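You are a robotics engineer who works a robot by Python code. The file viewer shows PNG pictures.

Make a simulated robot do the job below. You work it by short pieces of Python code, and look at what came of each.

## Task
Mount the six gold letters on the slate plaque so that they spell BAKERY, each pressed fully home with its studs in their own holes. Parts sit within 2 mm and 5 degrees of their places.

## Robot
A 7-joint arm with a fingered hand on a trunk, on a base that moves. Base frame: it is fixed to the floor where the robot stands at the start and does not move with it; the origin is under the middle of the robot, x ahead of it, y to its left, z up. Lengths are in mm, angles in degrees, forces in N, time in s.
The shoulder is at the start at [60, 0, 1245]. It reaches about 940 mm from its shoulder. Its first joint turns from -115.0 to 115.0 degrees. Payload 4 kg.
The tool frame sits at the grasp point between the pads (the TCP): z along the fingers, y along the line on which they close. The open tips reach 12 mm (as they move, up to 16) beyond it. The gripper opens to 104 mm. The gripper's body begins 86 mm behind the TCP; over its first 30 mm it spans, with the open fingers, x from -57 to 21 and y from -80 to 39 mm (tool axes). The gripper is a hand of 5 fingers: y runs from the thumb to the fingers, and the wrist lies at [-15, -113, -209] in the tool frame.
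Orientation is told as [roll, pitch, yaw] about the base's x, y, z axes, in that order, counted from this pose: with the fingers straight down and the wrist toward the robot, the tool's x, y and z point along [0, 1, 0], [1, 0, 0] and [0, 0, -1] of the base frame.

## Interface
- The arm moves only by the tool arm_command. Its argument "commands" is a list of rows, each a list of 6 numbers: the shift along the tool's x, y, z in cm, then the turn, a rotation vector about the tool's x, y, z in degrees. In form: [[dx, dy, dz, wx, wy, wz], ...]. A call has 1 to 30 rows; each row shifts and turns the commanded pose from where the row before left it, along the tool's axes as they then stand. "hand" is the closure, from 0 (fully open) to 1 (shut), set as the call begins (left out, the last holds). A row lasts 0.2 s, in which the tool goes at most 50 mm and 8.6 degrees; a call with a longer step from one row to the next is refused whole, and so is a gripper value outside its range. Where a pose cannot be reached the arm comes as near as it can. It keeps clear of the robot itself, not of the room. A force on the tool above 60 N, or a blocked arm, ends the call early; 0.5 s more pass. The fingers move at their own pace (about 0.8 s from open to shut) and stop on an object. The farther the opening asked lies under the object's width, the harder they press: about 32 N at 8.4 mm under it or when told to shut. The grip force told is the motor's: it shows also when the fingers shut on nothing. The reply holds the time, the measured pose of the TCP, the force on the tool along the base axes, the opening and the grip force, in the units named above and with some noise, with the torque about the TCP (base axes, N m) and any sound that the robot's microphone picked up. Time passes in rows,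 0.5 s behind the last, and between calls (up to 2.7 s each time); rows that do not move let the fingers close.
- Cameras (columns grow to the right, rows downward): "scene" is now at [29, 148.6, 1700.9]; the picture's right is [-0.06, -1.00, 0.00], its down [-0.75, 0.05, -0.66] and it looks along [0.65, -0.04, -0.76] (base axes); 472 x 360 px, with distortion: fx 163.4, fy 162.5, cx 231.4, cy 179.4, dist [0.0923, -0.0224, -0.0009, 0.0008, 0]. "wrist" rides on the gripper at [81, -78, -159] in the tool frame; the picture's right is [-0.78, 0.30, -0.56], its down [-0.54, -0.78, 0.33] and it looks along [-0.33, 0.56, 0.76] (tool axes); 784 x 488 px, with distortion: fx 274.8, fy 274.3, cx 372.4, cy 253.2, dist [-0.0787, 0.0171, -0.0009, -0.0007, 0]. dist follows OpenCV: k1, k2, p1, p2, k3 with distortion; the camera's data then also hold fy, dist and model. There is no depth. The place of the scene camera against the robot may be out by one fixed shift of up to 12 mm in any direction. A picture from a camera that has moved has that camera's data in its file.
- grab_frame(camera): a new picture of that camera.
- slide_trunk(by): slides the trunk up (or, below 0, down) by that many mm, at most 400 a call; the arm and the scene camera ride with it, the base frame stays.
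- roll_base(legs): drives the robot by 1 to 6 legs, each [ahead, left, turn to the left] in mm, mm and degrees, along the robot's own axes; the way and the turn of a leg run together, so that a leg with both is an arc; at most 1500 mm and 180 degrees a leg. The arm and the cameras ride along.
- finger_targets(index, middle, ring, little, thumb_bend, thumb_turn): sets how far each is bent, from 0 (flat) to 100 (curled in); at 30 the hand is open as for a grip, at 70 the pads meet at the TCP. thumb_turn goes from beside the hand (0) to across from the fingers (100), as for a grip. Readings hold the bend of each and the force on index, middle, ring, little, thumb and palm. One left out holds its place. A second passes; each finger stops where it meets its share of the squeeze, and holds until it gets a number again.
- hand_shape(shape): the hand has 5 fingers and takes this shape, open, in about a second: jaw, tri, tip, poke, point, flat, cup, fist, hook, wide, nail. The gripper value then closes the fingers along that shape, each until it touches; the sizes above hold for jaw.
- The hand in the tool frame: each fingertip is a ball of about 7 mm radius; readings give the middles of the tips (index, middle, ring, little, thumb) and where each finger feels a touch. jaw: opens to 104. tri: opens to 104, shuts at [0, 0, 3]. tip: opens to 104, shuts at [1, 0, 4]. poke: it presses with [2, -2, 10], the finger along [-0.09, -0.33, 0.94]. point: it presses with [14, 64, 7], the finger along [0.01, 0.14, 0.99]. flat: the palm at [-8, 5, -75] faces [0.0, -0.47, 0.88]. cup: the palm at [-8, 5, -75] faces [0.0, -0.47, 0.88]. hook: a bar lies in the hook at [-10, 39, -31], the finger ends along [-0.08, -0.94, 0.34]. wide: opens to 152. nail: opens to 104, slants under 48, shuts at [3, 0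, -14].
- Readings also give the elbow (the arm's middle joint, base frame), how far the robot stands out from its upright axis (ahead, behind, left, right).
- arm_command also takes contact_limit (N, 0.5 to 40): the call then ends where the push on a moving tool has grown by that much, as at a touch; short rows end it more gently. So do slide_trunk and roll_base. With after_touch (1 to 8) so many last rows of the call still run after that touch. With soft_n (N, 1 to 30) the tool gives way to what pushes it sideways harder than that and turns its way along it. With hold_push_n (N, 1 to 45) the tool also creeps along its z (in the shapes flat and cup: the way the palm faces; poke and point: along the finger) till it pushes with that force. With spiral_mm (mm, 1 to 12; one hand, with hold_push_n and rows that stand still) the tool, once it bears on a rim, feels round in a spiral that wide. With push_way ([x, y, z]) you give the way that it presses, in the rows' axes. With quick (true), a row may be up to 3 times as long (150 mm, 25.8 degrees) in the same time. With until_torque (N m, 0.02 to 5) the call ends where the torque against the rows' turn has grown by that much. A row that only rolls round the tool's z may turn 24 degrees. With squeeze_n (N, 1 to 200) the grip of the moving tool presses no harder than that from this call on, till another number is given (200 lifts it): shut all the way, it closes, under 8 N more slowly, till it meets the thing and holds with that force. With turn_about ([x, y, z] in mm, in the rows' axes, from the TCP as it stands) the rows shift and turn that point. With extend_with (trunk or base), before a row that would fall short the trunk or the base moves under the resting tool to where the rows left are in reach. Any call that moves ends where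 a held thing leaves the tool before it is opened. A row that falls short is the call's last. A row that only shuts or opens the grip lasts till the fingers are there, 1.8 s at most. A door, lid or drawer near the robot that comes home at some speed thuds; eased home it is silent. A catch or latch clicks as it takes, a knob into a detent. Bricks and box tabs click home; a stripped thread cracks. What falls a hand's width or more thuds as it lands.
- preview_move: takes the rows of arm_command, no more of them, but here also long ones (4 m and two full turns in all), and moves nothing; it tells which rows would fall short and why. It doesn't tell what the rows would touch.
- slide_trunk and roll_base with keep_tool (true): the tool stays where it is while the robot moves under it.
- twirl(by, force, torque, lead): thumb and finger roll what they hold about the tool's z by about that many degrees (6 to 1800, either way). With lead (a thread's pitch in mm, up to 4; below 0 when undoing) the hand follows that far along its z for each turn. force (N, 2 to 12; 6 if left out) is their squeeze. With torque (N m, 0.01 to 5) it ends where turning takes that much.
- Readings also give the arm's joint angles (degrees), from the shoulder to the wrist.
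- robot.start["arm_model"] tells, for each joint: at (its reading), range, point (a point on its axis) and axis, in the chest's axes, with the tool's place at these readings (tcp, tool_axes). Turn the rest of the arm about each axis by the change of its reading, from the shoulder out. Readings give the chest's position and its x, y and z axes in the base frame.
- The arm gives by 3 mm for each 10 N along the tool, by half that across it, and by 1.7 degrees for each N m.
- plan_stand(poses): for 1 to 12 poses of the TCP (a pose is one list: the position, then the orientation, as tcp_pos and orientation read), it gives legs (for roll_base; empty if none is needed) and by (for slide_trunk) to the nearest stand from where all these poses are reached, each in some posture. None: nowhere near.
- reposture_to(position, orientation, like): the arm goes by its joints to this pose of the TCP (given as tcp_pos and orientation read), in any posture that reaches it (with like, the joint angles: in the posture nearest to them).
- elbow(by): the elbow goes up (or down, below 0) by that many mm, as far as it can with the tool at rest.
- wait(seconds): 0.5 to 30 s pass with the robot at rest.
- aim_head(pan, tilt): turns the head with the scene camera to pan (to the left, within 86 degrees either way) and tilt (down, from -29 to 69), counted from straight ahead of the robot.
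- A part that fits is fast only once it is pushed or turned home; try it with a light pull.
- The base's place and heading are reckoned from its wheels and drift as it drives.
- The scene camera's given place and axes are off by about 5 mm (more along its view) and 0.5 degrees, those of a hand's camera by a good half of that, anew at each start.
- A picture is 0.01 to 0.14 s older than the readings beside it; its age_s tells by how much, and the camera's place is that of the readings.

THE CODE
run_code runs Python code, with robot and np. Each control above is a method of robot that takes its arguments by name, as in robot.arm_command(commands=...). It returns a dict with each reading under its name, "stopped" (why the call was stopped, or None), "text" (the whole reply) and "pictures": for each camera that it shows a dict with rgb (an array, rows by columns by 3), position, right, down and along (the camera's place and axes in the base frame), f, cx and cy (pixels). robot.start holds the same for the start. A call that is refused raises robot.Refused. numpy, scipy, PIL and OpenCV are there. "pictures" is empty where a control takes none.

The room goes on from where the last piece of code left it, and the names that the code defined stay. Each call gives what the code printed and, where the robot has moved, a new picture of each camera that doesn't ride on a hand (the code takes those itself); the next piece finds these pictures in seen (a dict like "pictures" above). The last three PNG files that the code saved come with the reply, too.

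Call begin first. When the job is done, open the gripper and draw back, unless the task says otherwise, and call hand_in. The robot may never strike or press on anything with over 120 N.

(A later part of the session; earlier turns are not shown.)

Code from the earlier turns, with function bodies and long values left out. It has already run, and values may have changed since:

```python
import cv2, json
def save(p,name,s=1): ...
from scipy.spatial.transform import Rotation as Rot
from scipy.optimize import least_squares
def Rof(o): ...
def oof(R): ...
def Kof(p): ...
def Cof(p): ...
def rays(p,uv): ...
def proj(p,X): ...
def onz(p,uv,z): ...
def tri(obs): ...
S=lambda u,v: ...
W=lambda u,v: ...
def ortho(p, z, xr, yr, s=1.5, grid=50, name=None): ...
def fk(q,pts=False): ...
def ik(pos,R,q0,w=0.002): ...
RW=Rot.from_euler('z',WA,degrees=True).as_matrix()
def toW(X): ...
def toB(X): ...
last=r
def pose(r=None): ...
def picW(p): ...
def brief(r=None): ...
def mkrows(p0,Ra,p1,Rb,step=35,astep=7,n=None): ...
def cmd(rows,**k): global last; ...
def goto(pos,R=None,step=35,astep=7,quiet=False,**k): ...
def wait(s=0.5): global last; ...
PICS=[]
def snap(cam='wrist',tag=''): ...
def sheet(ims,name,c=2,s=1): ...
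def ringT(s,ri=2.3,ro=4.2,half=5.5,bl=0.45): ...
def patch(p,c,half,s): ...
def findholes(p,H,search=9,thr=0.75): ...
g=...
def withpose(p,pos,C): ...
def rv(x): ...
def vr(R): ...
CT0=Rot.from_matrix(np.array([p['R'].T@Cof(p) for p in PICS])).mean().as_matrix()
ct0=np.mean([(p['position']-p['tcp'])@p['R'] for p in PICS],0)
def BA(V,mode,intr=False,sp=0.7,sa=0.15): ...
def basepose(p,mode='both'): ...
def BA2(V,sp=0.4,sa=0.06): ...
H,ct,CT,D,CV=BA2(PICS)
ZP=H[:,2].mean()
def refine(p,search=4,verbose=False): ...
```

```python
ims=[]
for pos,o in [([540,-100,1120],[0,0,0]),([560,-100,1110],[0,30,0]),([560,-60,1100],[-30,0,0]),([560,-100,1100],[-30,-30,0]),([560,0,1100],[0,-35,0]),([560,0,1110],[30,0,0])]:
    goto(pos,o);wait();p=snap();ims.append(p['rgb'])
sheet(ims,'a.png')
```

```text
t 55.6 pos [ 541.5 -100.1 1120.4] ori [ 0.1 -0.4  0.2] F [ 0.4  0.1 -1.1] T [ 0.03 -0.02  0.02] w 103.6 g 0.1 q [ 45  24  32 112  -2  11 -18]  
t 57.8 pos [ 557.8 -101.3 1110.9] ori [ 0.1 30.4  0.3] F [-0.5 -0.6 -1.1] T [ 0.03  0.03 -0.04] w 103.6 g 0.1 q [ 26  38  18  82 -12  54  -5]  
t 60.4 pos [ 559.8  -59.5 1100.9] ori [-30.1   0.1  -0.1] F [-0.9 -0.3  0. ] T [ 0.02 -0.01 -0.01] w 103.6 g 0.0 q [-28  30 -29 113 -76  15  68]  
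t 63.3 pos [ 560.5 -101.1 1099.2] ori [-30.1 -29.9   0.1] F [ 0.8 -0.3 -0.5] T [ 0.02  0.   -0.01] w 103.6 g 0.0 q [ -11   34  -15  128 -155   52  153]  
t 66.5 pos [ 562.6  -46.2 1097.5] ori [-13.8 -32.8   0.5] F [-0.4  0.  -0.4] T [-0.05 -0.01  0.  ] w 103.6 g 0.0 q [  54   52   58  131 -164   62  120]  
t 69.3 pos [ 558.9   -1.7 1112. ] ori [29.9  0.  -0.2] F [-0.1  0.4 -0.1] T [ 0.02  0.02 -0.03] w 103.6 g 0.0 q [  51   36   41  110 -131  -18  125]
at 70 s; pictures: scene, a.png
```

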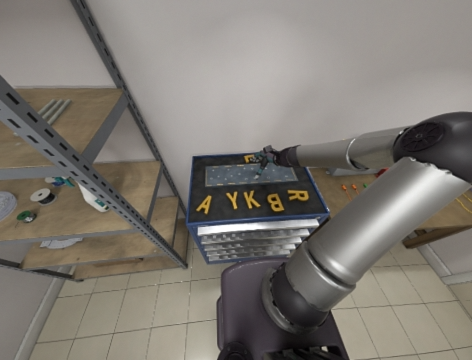

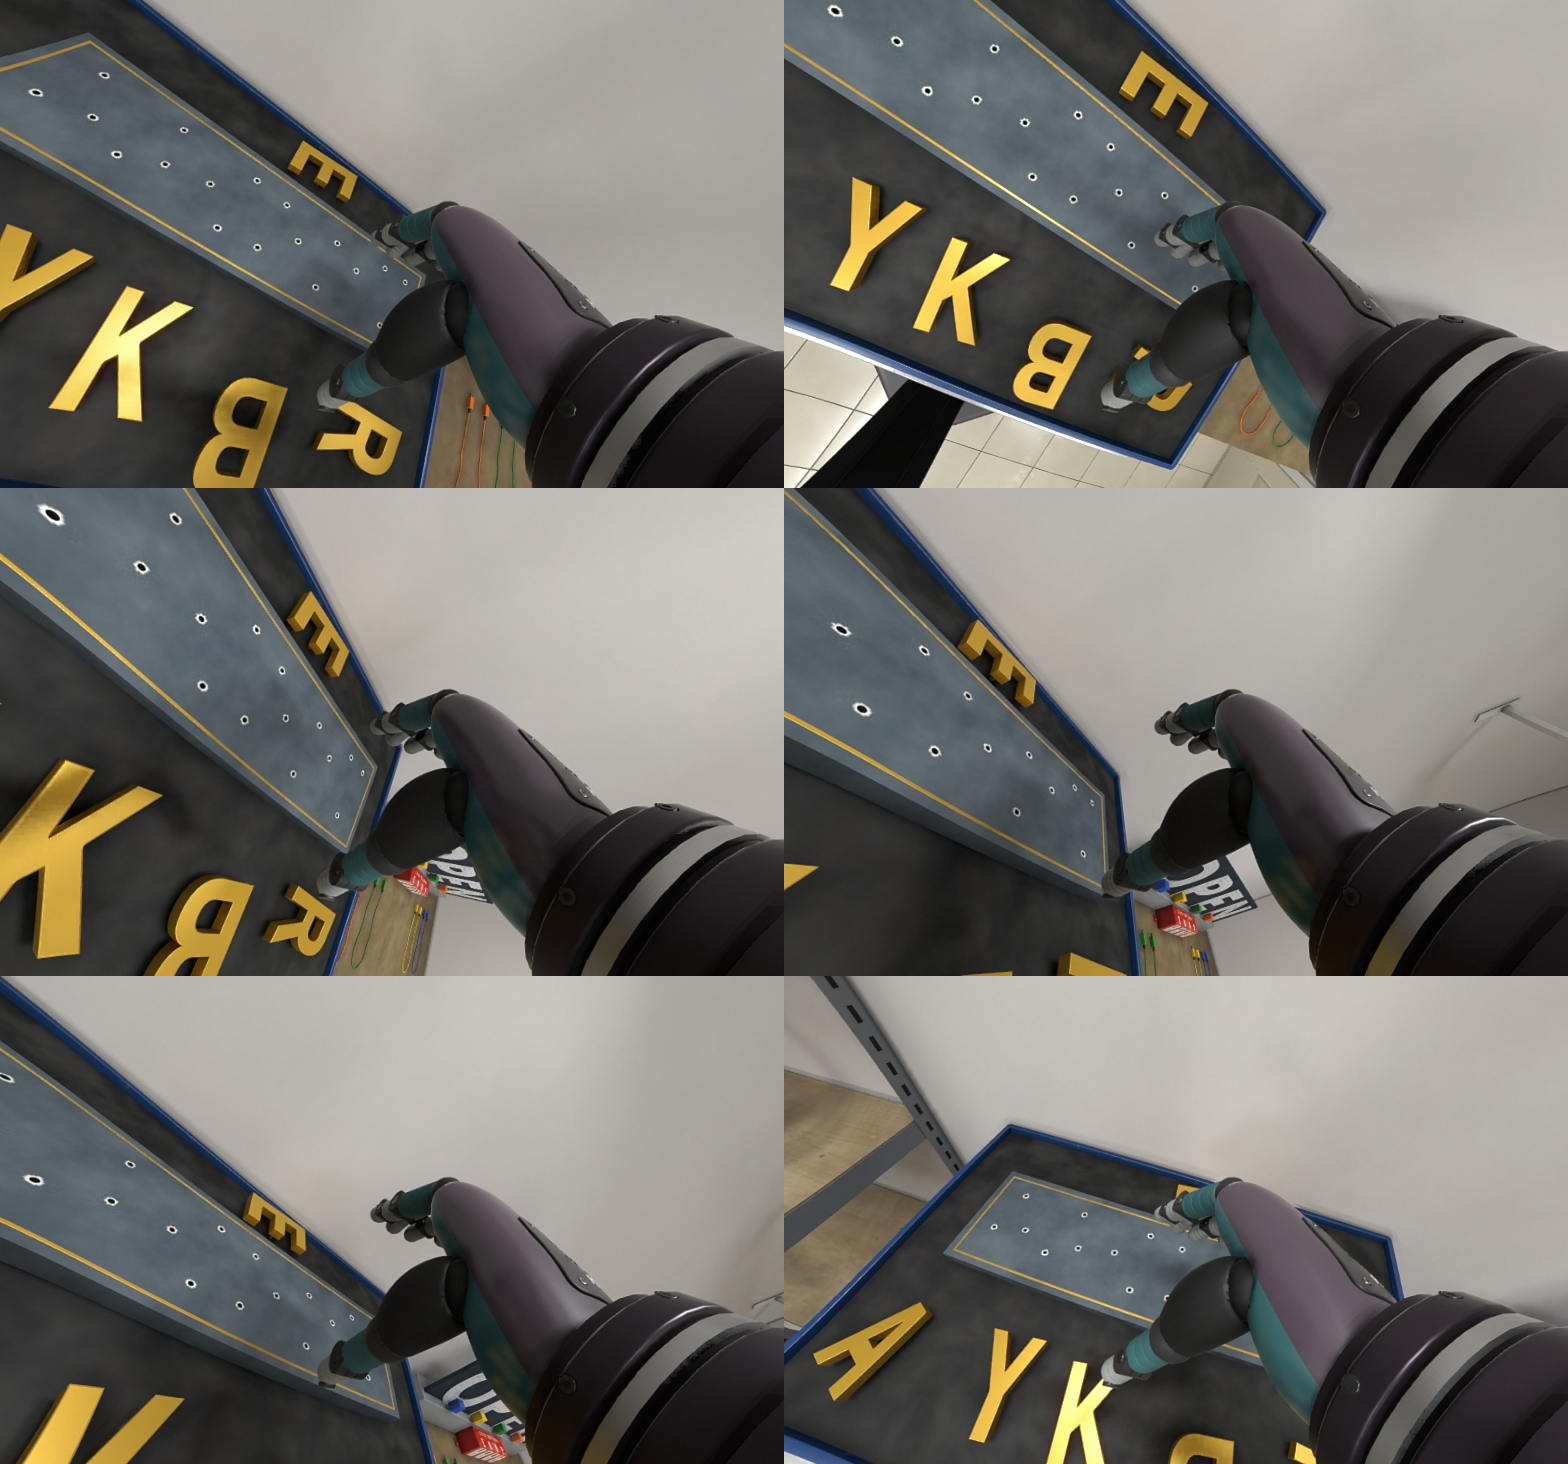

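```python
for p in PICS[18:]:
    t,R=basepose(p);q=withpose(p,t+R@ct,R@CT)
    p['holes']=findholes(q,H,search=10,thr=.8)
    d=np.array([v[2]-H[i] for i,v in p['holes'].items()]);print(len(d),d.mean(0),d.std(0))
H,ct,CT,D,CV=BA2(PICS)
ZP=H[:,2].mean();print(ZP,ct);print(D[18:])
CV=[refine(p) for p in PICS]
G=np.array([(10,40),(0,-20),(40,-10),(100,40),(80,-30),(115,-10),(160,0),(195,40),(195,-40),(240,35),(240,-35),(275,0),(320,30),(320,-40),(360,10),(400,40),(440,40),(420,-40)],float)-[220,0]
def r2(a): a=np.radians(a);return np.array([[np.cos(a),-np.sin(a)],[np.sin(a),np.cos(a)]])
def L2W(ab,P): # letter/plaque coords (a right, b up) -> W xy ; P=(x,y,yaw)
    ab=np.array(ab,float).reshape(-1,2);return np.c_[ab[:,1],-ab[:,0]]@r2(P[2]).T+P[:2]
s=least_squares(lambda x:(L2W(G*x[3],x[:3])-H[:,:2]).ravel(),[637,0,0,1]);print(s.x[:3],round(s.x[3],5),np.abs(s.fun).max())
PQ=s.x[:3]
```

```text
17 [-0.82 -0.74  0.  ] [0.13 0.7  0.  ]
14 [ 2.76 -0.29  0.  ] [0.09 0.39 0.  ]
14 [-0.4   4.55  0.  ] [0.08 0.38 0.  ]
11 [-5.04  4.25  0.  ] [0.26 1.02 0.  ]
13 [-3.86  1.84  0.  ] [0.2  0.57 0.  ]
10 [-0.66 -3.39  0.  ] [0.17 0.34 0.  ]
cost 227.4 px rms 0.043511804985431085 plane [979.89   0.05   0.05] dct [-3.2   4.07  1.21] drot [-0.27  0.2  -0.07] D std [0.51 0.37 0.51 0.04 0.04 0.04]
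979.8911564549164 [  77.28  -73.86 -157.17]
[[-0.08  0.26  1.22  0.08 -0.02  0.02]
 [ 0.31  0.16  0.16 -0.02  0.03  0.02]
 [ 0.24 -0.83 -0.26 -0.09  0.06 -0.03]
 [ 0.42  0.26  0.46 -0.02  0.09 -0.  ]
 [-0.65  0.1  -0.09  0.04  0.02 -0.05]
 [ 0.03 -0.18  0.46 -0.02  0.01  0.04]]
[637.11  -1.7   -0.32] 0.99855 0.0946883331651236
at 70 s; pictures: none, as the robot has not moved
```

```python
def lortho(p,P,z,ha=55,hb=65,s=4):
    a=np.arange(-ha*s,ha*s+1)/s;b=-np.arange(-hb*s,hb*s+1)/s
    A,B=np.meshgrid(a,b)
    xy=L2W(np.c_[A.ravel(),B.ravel()],P);X=np.c_[xy,np.full(len(xy),z)]
    uv=proj(p,X).astype(np.float32);c=(X-p['position'])@Cof(p);uv[c[:,2]<.3*np.linalg.norm(c,axis=1)]=-10
    return cv2.remap(p['rgb'],uv[:,0].reshape(A.shape),uv[:,1].reshape(A.shape),cv2.INTER_CUBIC)
def gridon(im,ha=55,hb=65,s=4,txt=''):
    im=im.copy()
    for a in range(-50,51,10):
        for b in range(-60,61,10):
            cv2.circle(im,(int((a+ha)*s),int((hb-b)*s)),2 if a==0 or b==0 else 1,(255,0,0),-1)
    cv2.putText(im,txt,(5,18),0,.6,(255,255,255),1);return im
LP={'A':np.array([460,249,-23.]),'Y':np.array([466,108,3.]),'K':np.array([465,17,8.]),'B':np.array([437,-97,184.]),'R':np.array([470,-225,-97.]),'E':np.array([757,-40,-83.])}
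views={'A':[0,6,13,23],'Y':[7,10,13,12],'K':[7,8,12,18],'B':[8,10,11,19],'R':[9,10,1,18],'E':[2,3,16,19]}
for nm,ls in(('a.png','AY'),('b.png','KB'),('c.png','RE')):
    sheet([gridon(lortho(CV[k],LP[l],980),txt=f'{l}{k}') for l in ls for k in views[l]],nm,4)
```

```text
at 70 s; pictures: a.png, b.png, c.png
```

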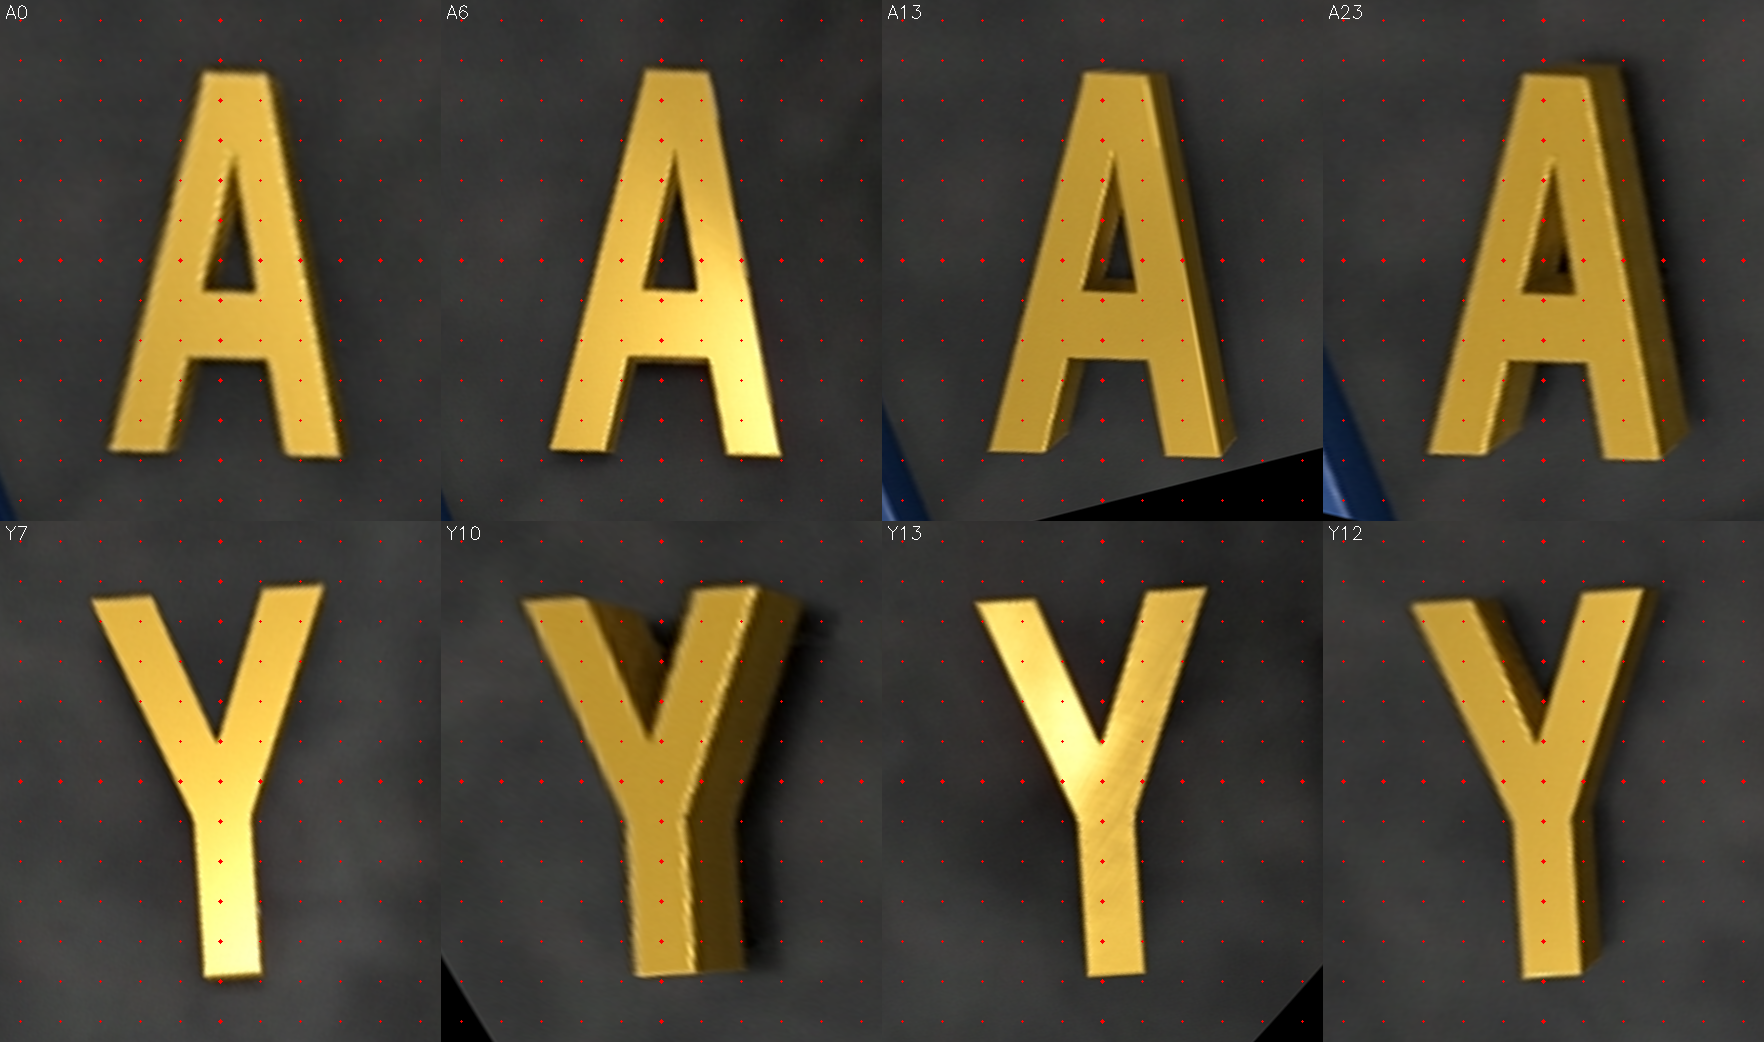

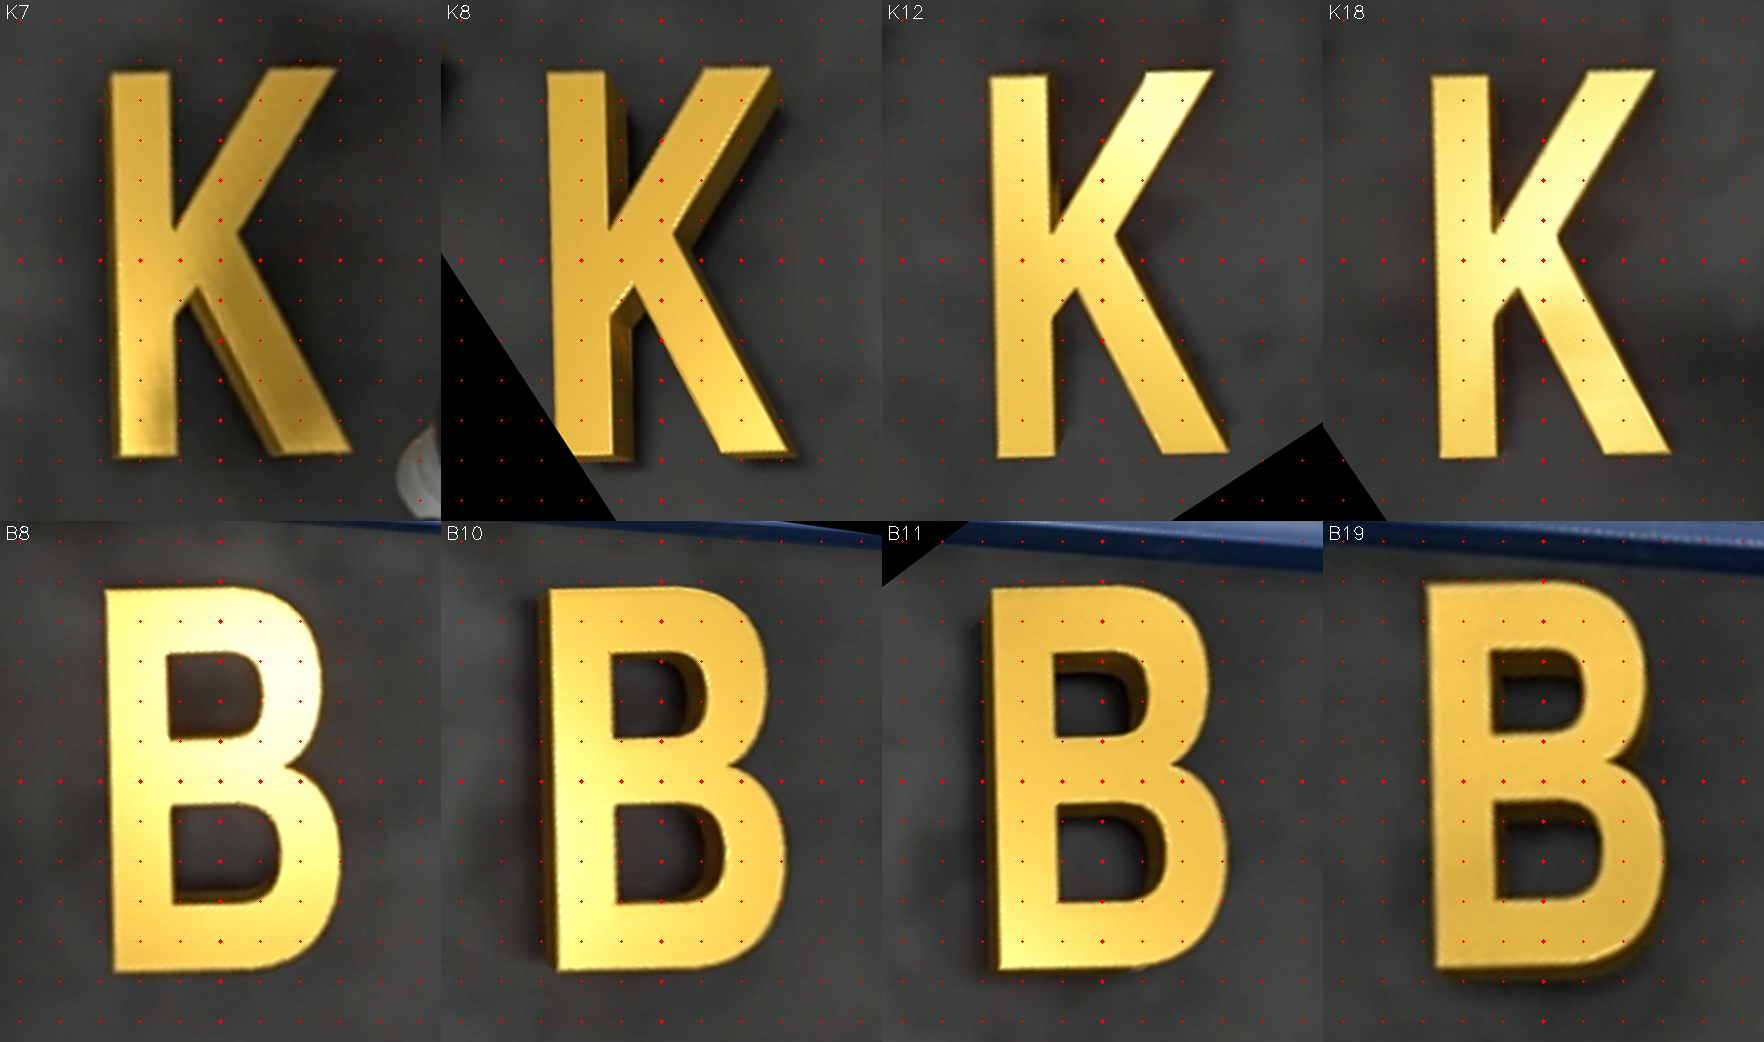

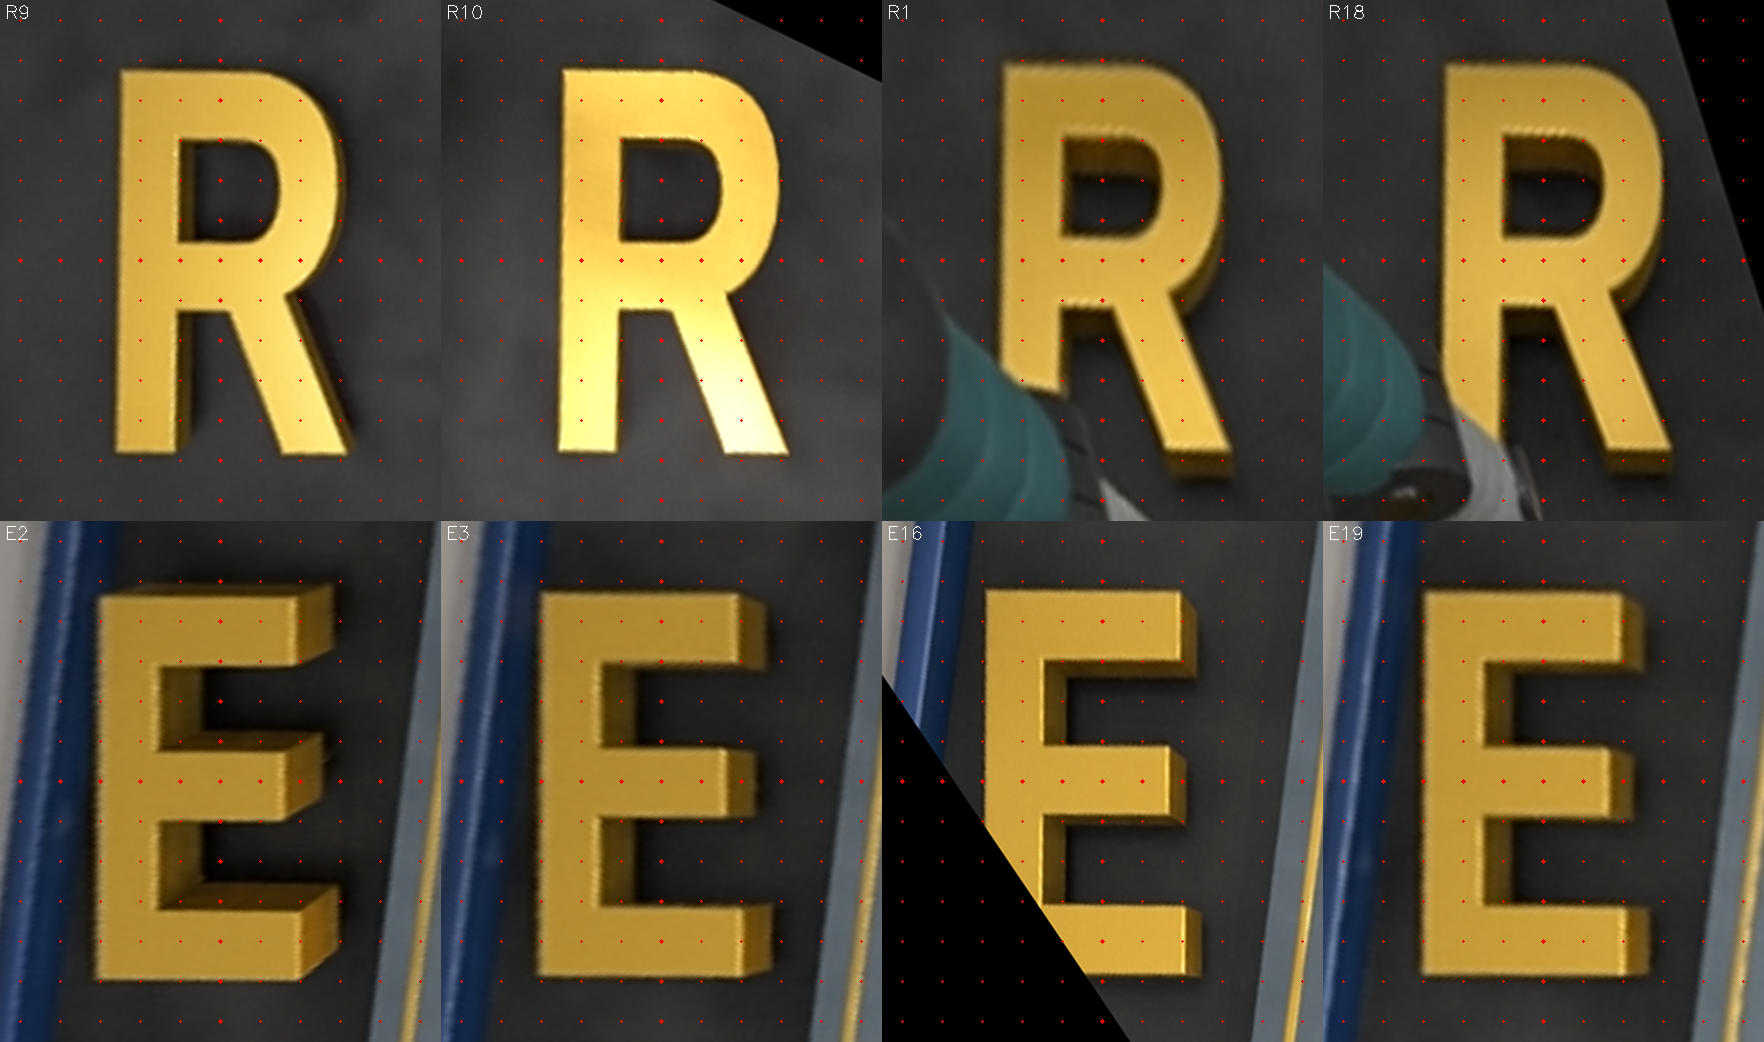

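```python
def chestW(r=None):
    r=r or last;return toW(r['chest position']),RW.T@np.array(r['chest axes']).T
def ikW(pos,R,q0=None,w=0.02):
    c,A=chestW();return ik(A.T@(np.array(pos)-c),A.T@R,np.array(last['joint angles'] if q0 is None else q0,float),w)
def lowR(head,down):
    # J7 axis along heading, pitched down; tool x as far down as possible
    a=np.array([np.cos(np.radians(head))*np.cos(np.radians(down)),np.sin(np.radians(head))*np.cos(np.radians(down)),-np.sin(np.radians(down))])
    x=np.array([0,0,-1.])-a*(-a[2]);x/=np.linalg.norm(x)
    B=np.c_[x,a,np.cross(x,a)];at=np.array([0,.602,.798]);at/=np.linalg.norm(at);xt=np.array([1.,0,0])
    return B@np.c_[xt,at,np.cross(xt,at)].T
for cam,hd in [([340,200,1015],0),([340,50,1015],0),([340,-150,1015],0),([340,-150,1015],-20)]:
    R=lowR(hd,10);t=np.array(cam)-R@ct
    print('tcp',t,oof(R),'wrist',t+R@[-15,-113,-209],'low tips',[(t+R@np.array(v))[2].round() for v in([24,74,11],[24,-68,11],[24,-68,-129])])
    for q0 in([0,30,0,130,0,-40,-90],[0,30,0,130,0,-40,90],[40,50,50,130,-30,-40,0],[-40,50,-50,130,30,-40,0]):
        q,e=ikW(t,R,q0);print('   ',q.round(),round(e,1),toW(0*q[:3])[:0],(chestW()[0]+fk(q,True)[2][3]).round())
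```

```text
tcp [ 520.8   164.31 1061.6 ] [-81.99   6.    53.39] wrist [ 292.07  199.97 1117.16] low tips [np.float64(1029.0), np.float64(1044.0), np.float64(1063.0)]
    [ -30.   52.   11.  124.   38.  -82. -100.] 0.0 [] [ 302.  138. 1462.]
    [-109.  114.  -75.  124.   -7.  -21.   34.] 0.0 [] [ -41.  306. 1105.]
    [ -16.   56.   26.  124.   33.  -89. -110.] 0.0 [] [ 341.   81. 1444.]
    [-94.  79. -57. 124.  44. -36. -45.] 0.0 [] [  40.  345. 1311.]
tcp [ 520.8    14.31 1061.6 ] [-81.99   6.    53.39] wrist [ 292.07   49.97 1117.16] low tips [np.float64(1029.0), np.float64(1044.0), np.float64(1063.0)]
    [ -8.  51.   3. 135.  11. -87. -91.] 0.0 [] [ 333.   42. 1465.]
    [-80.  97. -62. 135.  22. -59. -11.] 0.0 [] [ 125.  344. 1203.]
    [  2.  52.  13. 135.   8. -88. -99.] 0.0 [] [ 340.   -6. 1460.]
    [-69.  80. -53. 135.  24. -67. -32.] 0.0 [] [ 188.  323. 1309.]
tcp [ 520.8  -185.69 1061.6 ] [-81.99   6.    53.39] wrist [ 292.07 -150.03 1117.16] low tips [np.float64(1029.0), np.float64(1044.0), np.float64(1063.0)]
    [ 25.  51.  -9. 129. -31. -83. -84.] 0.0 [] [ 311. -112. 1465.]
    [-33. 101. -67. 129.  11. -98. -12.] 0.0 [] [ 353.  188. 1181.]
    [ 39.  51.   5. 129. -35. -77. -93.] 0.0 [] [ 273. -170. 1467.]
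    [-30.  94. -64. 129.   6. -99. -19.] 0.0 [] [ 367.  174. 1221.]
tcp [ 497.69 -245.37 1061.6 ] [-81.99   6.    33.39] wrist [ 294.95 -133.63 1117.16] low tips [np.float64(1029.0), np.float64(1044.0), np.float64(1063.0)]
    [ 21.  51. -10. 130.  -8. -82. -83.] 0.0 [] [ 318.  -96. 1465.]
    [-36. 100. -66. 130.  15. -76. -10.] 0.0 [] [ 343.  205. 1188.]
    [ 31.  51.  -0. 130. -11. -80. -90.] 0.0 [] [ 296. -136. 1468.]
    [-31.  89. -61. 130.  12. -79. -21.] 0.0 [] [ 365.  180. 1253.]
at 70 s; pictures: none, as the robot has not moved
```

```python
def repost(pos,R,like=None):
    global last
    if np.ndim(R)==1:R=Rof(R)
    k=dict(position=[float(x) for x in toB(pos)],orientation=[float(x) for x in oof(RW@R)])
    if like is not None:k['like']=[float(x) for x in like]
    last=robot.reposture_to(**k);brief();return last
goto([500,0,1230],[0,0,0])
R=lowR(0,10)
q,e=ikW([520,15,1200],R,[-8,40,3,135,11,-70,-91]);print(q,e)
repost([520,15,1200],R,q)
goto([520,15,1090],R);wait();p=snap();save(p,'w.png',2)
```

```text
t 73.8 pos [ 499.8    1.9 1229.7] ori [ 0.  -0.1 -0.2] F [ 0.4 -0.6 -0.4] T [-0.05  0.02  0.  ] w 103.6 g 0.0 q [ -75   26  -95  115 -124  -40  133]  
[ -8.68  16.87   2.96 141.01  13.71 -58.59 -96.04] 0.0062857903878187115
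t 79.6 pos [ 520.4   17.3 1200.7] ori [-81.8   5.9  53.4] F [ 0.1  0.4 -0.4] T [-0.02  0.01  0.01] w 103.6 g 0.1 q [-10  17   2 141  14 -58 -96]  
t 81.0 pos [ 520.2   13.3 1088.9] ori [-82.2   6.2  53.3] F [-0.6 -0.3  0.4] T [ 0.02 -0.02 -0.01] w 103.6 g 0.1 q [ -9  44   2 138  11 -82 -91]
at 81 s; pictures: scene, w.png
```

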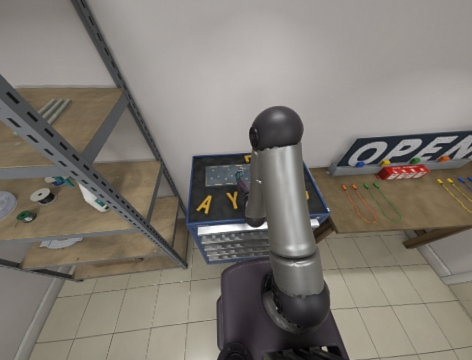

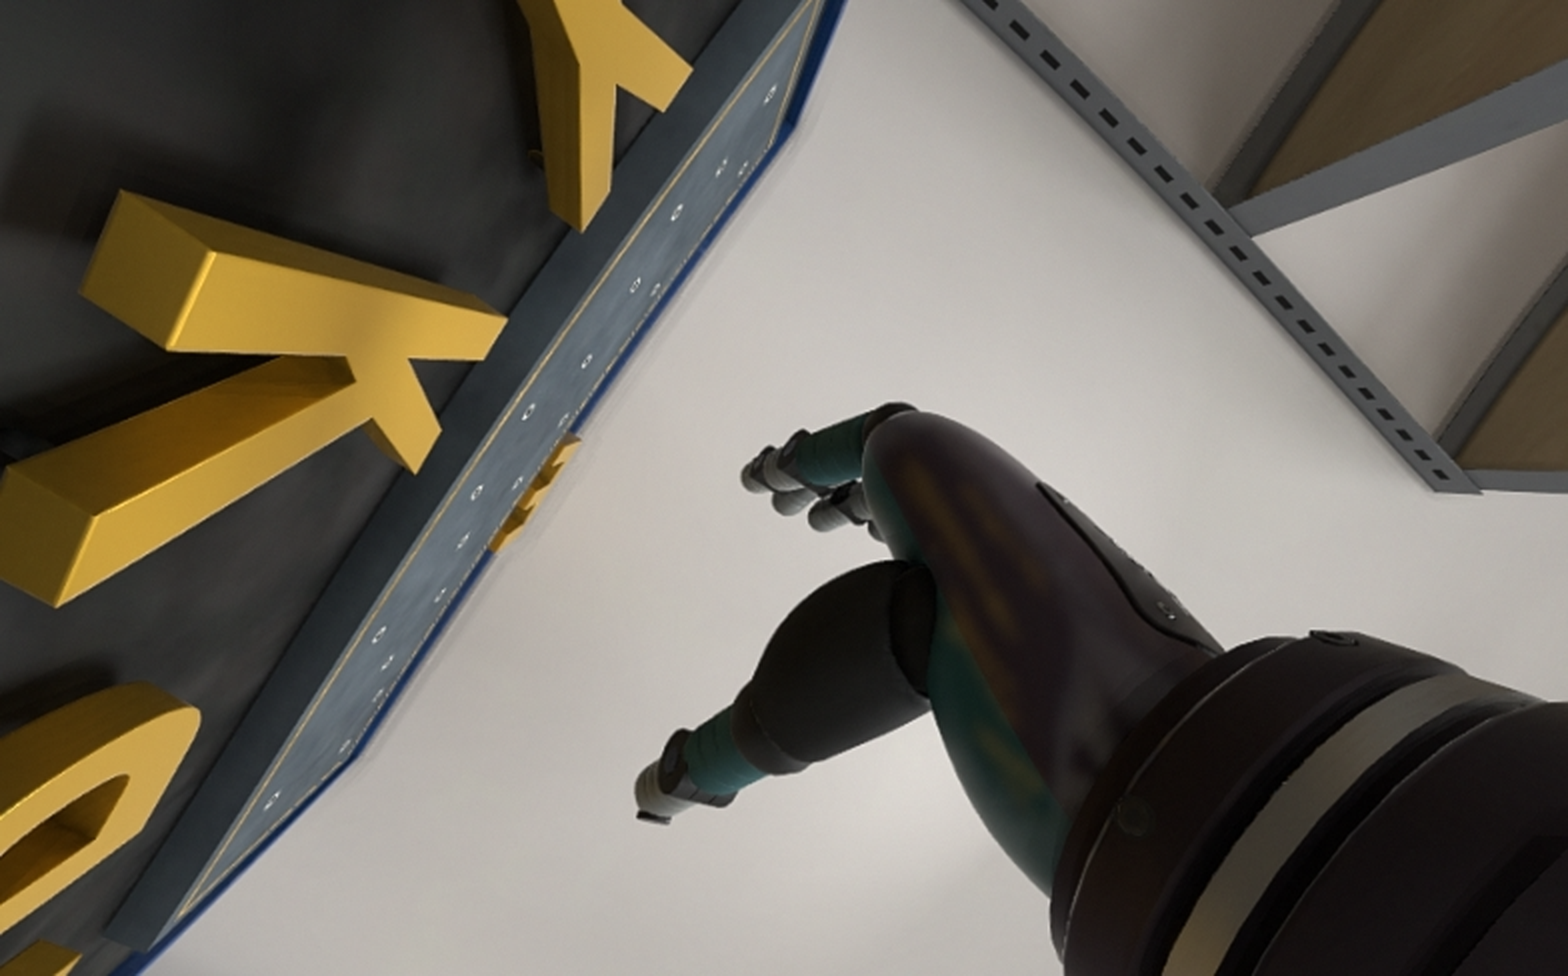

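```python
R=lowR(0,10)
def upright(p,head,pitch=-8,f=700,Wd=1560,Hh=420):
    a=np.radians(head);b=np.radians(pitch)
    al=np.array([np.cos(a)*np.cos(b),np.sin(a)*np.cos(b),np.sin(b)]);ri=np.array([np.sin(a),-np.cos(a),0]);dn=np.cross(al,ri)
    U,V=np.meshgrid(np.arange(Wd)-Wd/2,np.arange(Hh)-Hh/2)
    d=al+U.reshape(-1,1)/f*ri+V.reshape(-1,1)/f*dn
    uv=proj(p,p['position']+100*d).astype(np.float32)
    im=cv2.remap(p['rgb'],uv[:,0].reshape(U.shape),uv[:,1].reshape(U.shape),cv2.INTER_CUBIC)
    q=dict(position=p['position'],right=ri,down=dn,along=al,f=f,fy=f,cx=Wd/2,cy=Hh/2,dist=np.zeros(5),rgb=(255*(im/255.)**.6).astype(np.uint8))
    return q
LOW=[]
for y in (200,60,-70,-220):
    goto([485,y,1085],R);goto([485,y,1050],R);wait();p=snap(tag='low');t,RR=basepose(p);LOW.append(withpose(p,t+RR@ct,RR@CT));goto([485,y,1085],R,quiet=True)
sheet([upright(p,0,-10,Hh=330)['rgb'] for p in LOW],'a.png',1)
```

```text
t 83.3 pos [ 484.3  202.7 1083.6] ori [-82.1   6.2  53.3] F [ 0.7  0.7 -1.1] T [-0.01  0.    0.03] w 103.6 g 0.1 q [ -32   49   20  126   47  -86 -106]  
t 84.2 pos [ 483.2  201.5 1049.9] ori [-81.8   5.9  53.3] F [-1.2 -0.3 -1.5] T [-0.03  0.   -0.01] w 103.6 g 0.1 q [ -32   56   19  124   44  -89 -102]  
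t 87.0 pos [ 484.4   56.2 1086.6] ori [-81.9   5.9  53.5] F [-0.6 -0.3 -0.1] T [ 0.03 -0.    0.02] w 103.6 g 0.0 q [-17  46   7 141  22 -88 -92]  
t 88.0 pos [ 485.2   57.6 1050.6] ori [-82.3   5.9  52.9] F [ 0.4  1.2 -0.5] T [0.   0.01 0.01] w 103.6 g 0.0 q [-18  55   7 137  23 -94 -90]  
t 90.7 pos [ 485.9  -69.5 1086.1] ori [-81.5   5.9  53.7] F [-1.2  1.3 -0.2] T [-0.01 -0.01  0.01] w 103.6 g 0.1 q [ -1  46 -12 143  -9 -90 -83]  
t 91.7 pos [ 484.9  -69.9 1049.7] ori [-82.3   6.1  53.1] F [0.5 0.1 1.2] T [ 0.01  0.02 -0.02] w 103.6 g 0.0 q [  0  56 -10 140  -6 -96 -84]  
t 95.6 pos [ 486.  -218.9 1084.4] ori [-82.    5.9  53.4] F [-0.4  0.5 -0.5] T [0.01 0.01 0.02] w 103.6 g 0.1 q [ 17  51 -28 131 -36 -92 -72]  
t 96.4 pos [ 485.1 -218.5 1045.7] ori [-82.    5.9  53.4] F [-0.4  0.7 -0.1] T [-0.02 -0.02 -0.01] w 103.6 g 0.1 q [ 18  59 -26 128 -34 -96 -74]
at 98 s; pictures: scene, a.png
```

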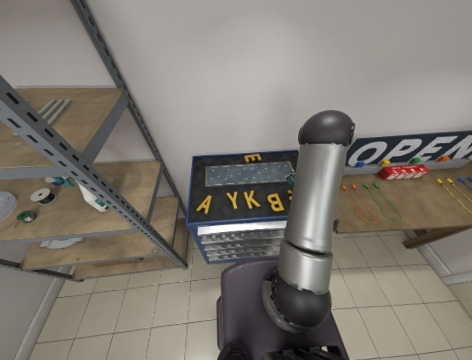

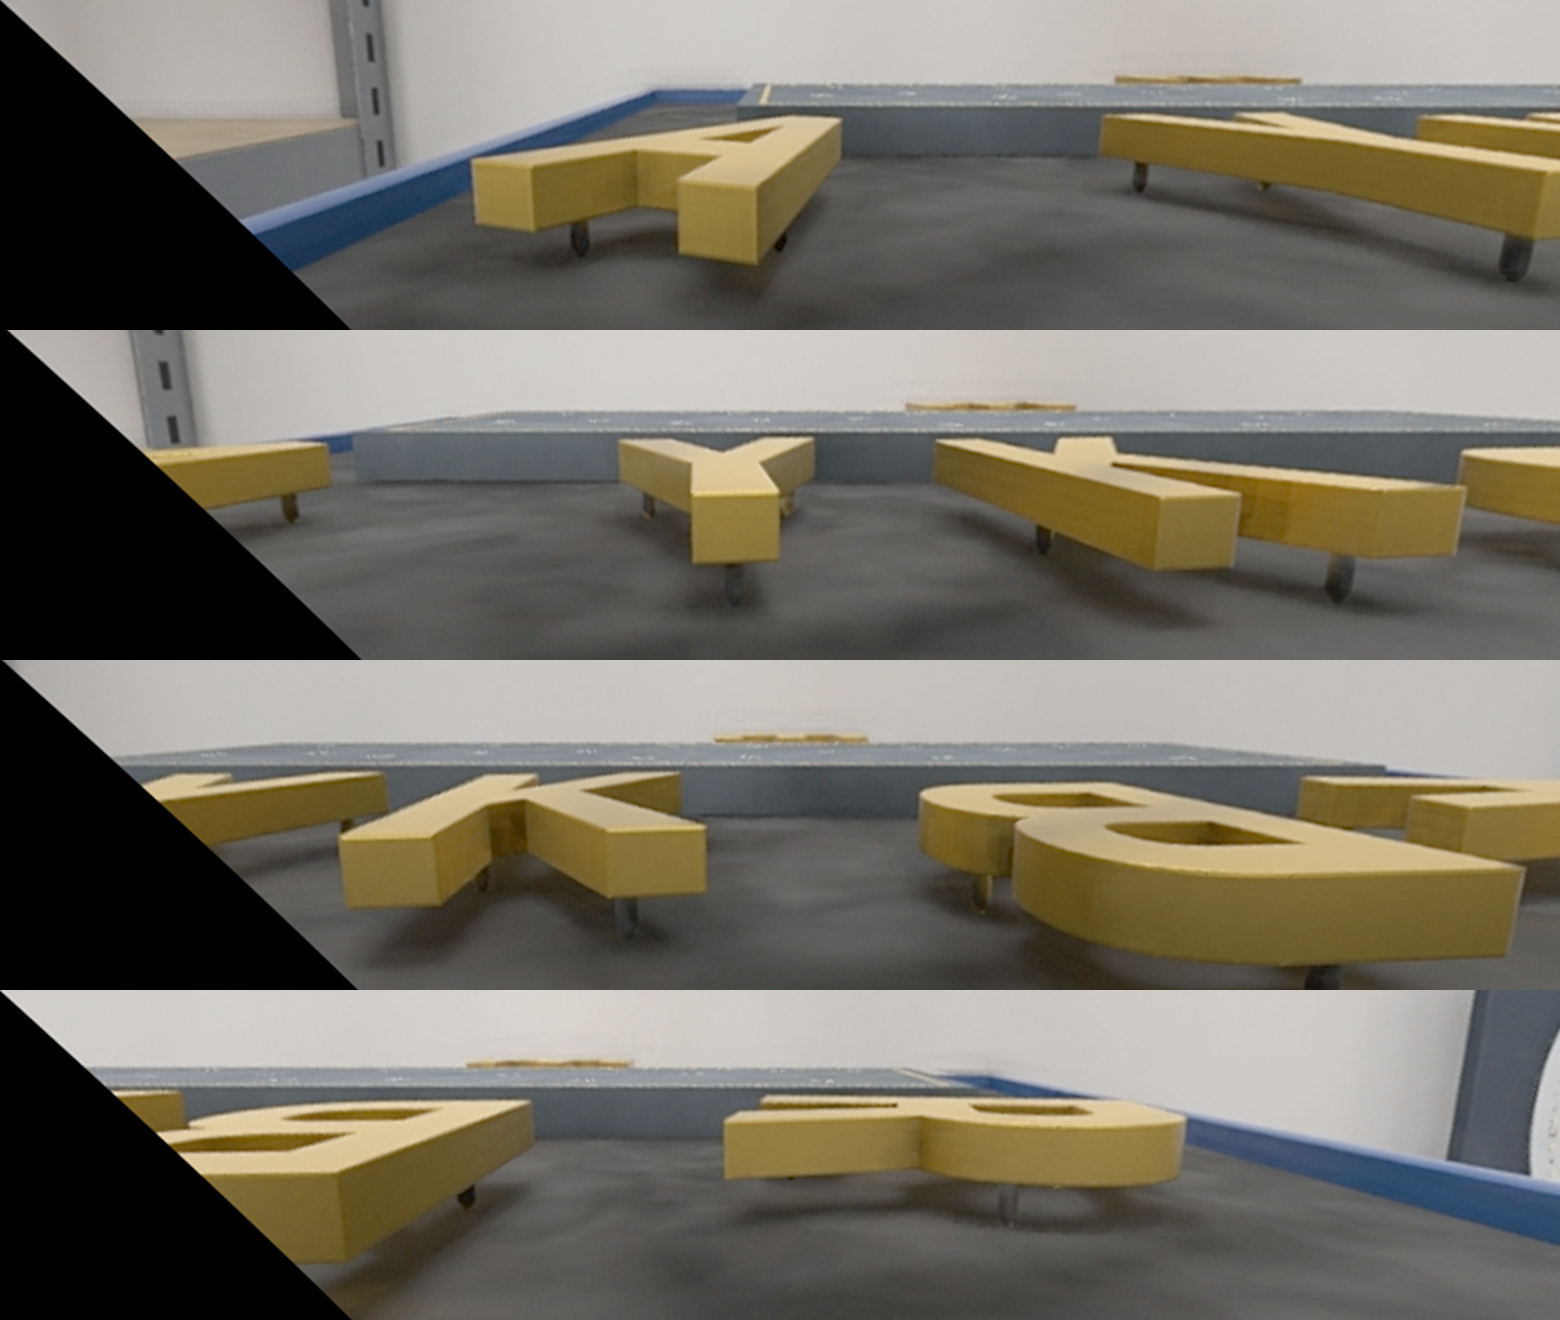

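```python
goto([520,-100,1220],R)
q,e=ikW([520,-100,1220],Rof([0,0,70]),[45,40,45,95,-10,45,-80]);print(q,e)
repost([520,-100,1220],[0,0,70],q)
def gold(im):
    im=im.astype(np.float32);return im[...,0]-im[...,2]
# letter top height by agreement of silhouettes
print(tri([(CV[k],proj(CV[k],np.r_[L2W([[(u-220)/4,(260-v)/4]],LP['E'])[0],980])[0]) for k,(u,v) in[(2,(97,597-521)),(3,(541-441,592-521)),(16,(986-882,590-521)),(19,(1424-1323,593-521))]]))
print(tri([(CV[k],proj(CV[k],np.r_[L2W([[(u-220)/4,(260-v)/4]],LP['Y'])[0],980])[0]) for k,(u,v) in[(7,(91,599-521)),(10,(521-441,601-521)),(13,(975-882,603-521)),(12,(1410-1323,604-521))]]))
ZT=982.
LP0={k:v.copy() for k,v in LP.items()}
views={'A':[0,6,13,23,12],'Y':[7,10,13,12,1,19],'K':[7,12,18,10,11,1],'B':[8,10,11,19,1],'R':[9,10,1],'E':[2,3,19,15,1,14]}
out=[];MS={}
for l in 'BAKERY':
    st=[]
    for k in views[l]:
        im=lortho(CV[k],LP[l],ZT,40,55,8).astype(np.float32)
        st.append(im)
    g=np.array([cv2.GaussianBlur(gold(i),(0,0),1.5) for i in st])
    MS[l]=g
    out.append(cv2.resize(np.clip(g.min(0)*1.6,0,255).astype(np.uint8),None,fx=.75,fy=.75))
sheet(out,'a.png',3)
```

```text
t 99.7 pos [ 519.3  -96.2 1218.7] ori [-81.9   6.1  53.3] F [0.1 1.  1.6] T [ 0.01 -0.   -0.01] w 103.6 g 0.1 q [ -8  14 -26 140 -21 -56 -74]  
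[ 63.42  37.46  56.26  84.68   6.89  68.36 -86.78] 0.004471184227265345
t 103.5 pos [ 520.9 -100.4 1219.1] ori [ 0.  -0.1 69.8] F [-0.2  0.3  0.5] T [-0.   -0.03 -0.02] w 103.6 g 0.1 q [ 63  37  55  85   8  68 -87]  
(array([790.38, -82.85, 982.51]), [0.2, 0.1, 0.5, 0.3])
(array([508.51, 141.8 , 982.74]), [0.1, 0.0, 0.2, 0.1])
at 103 s; pictures: scene, a.png
```

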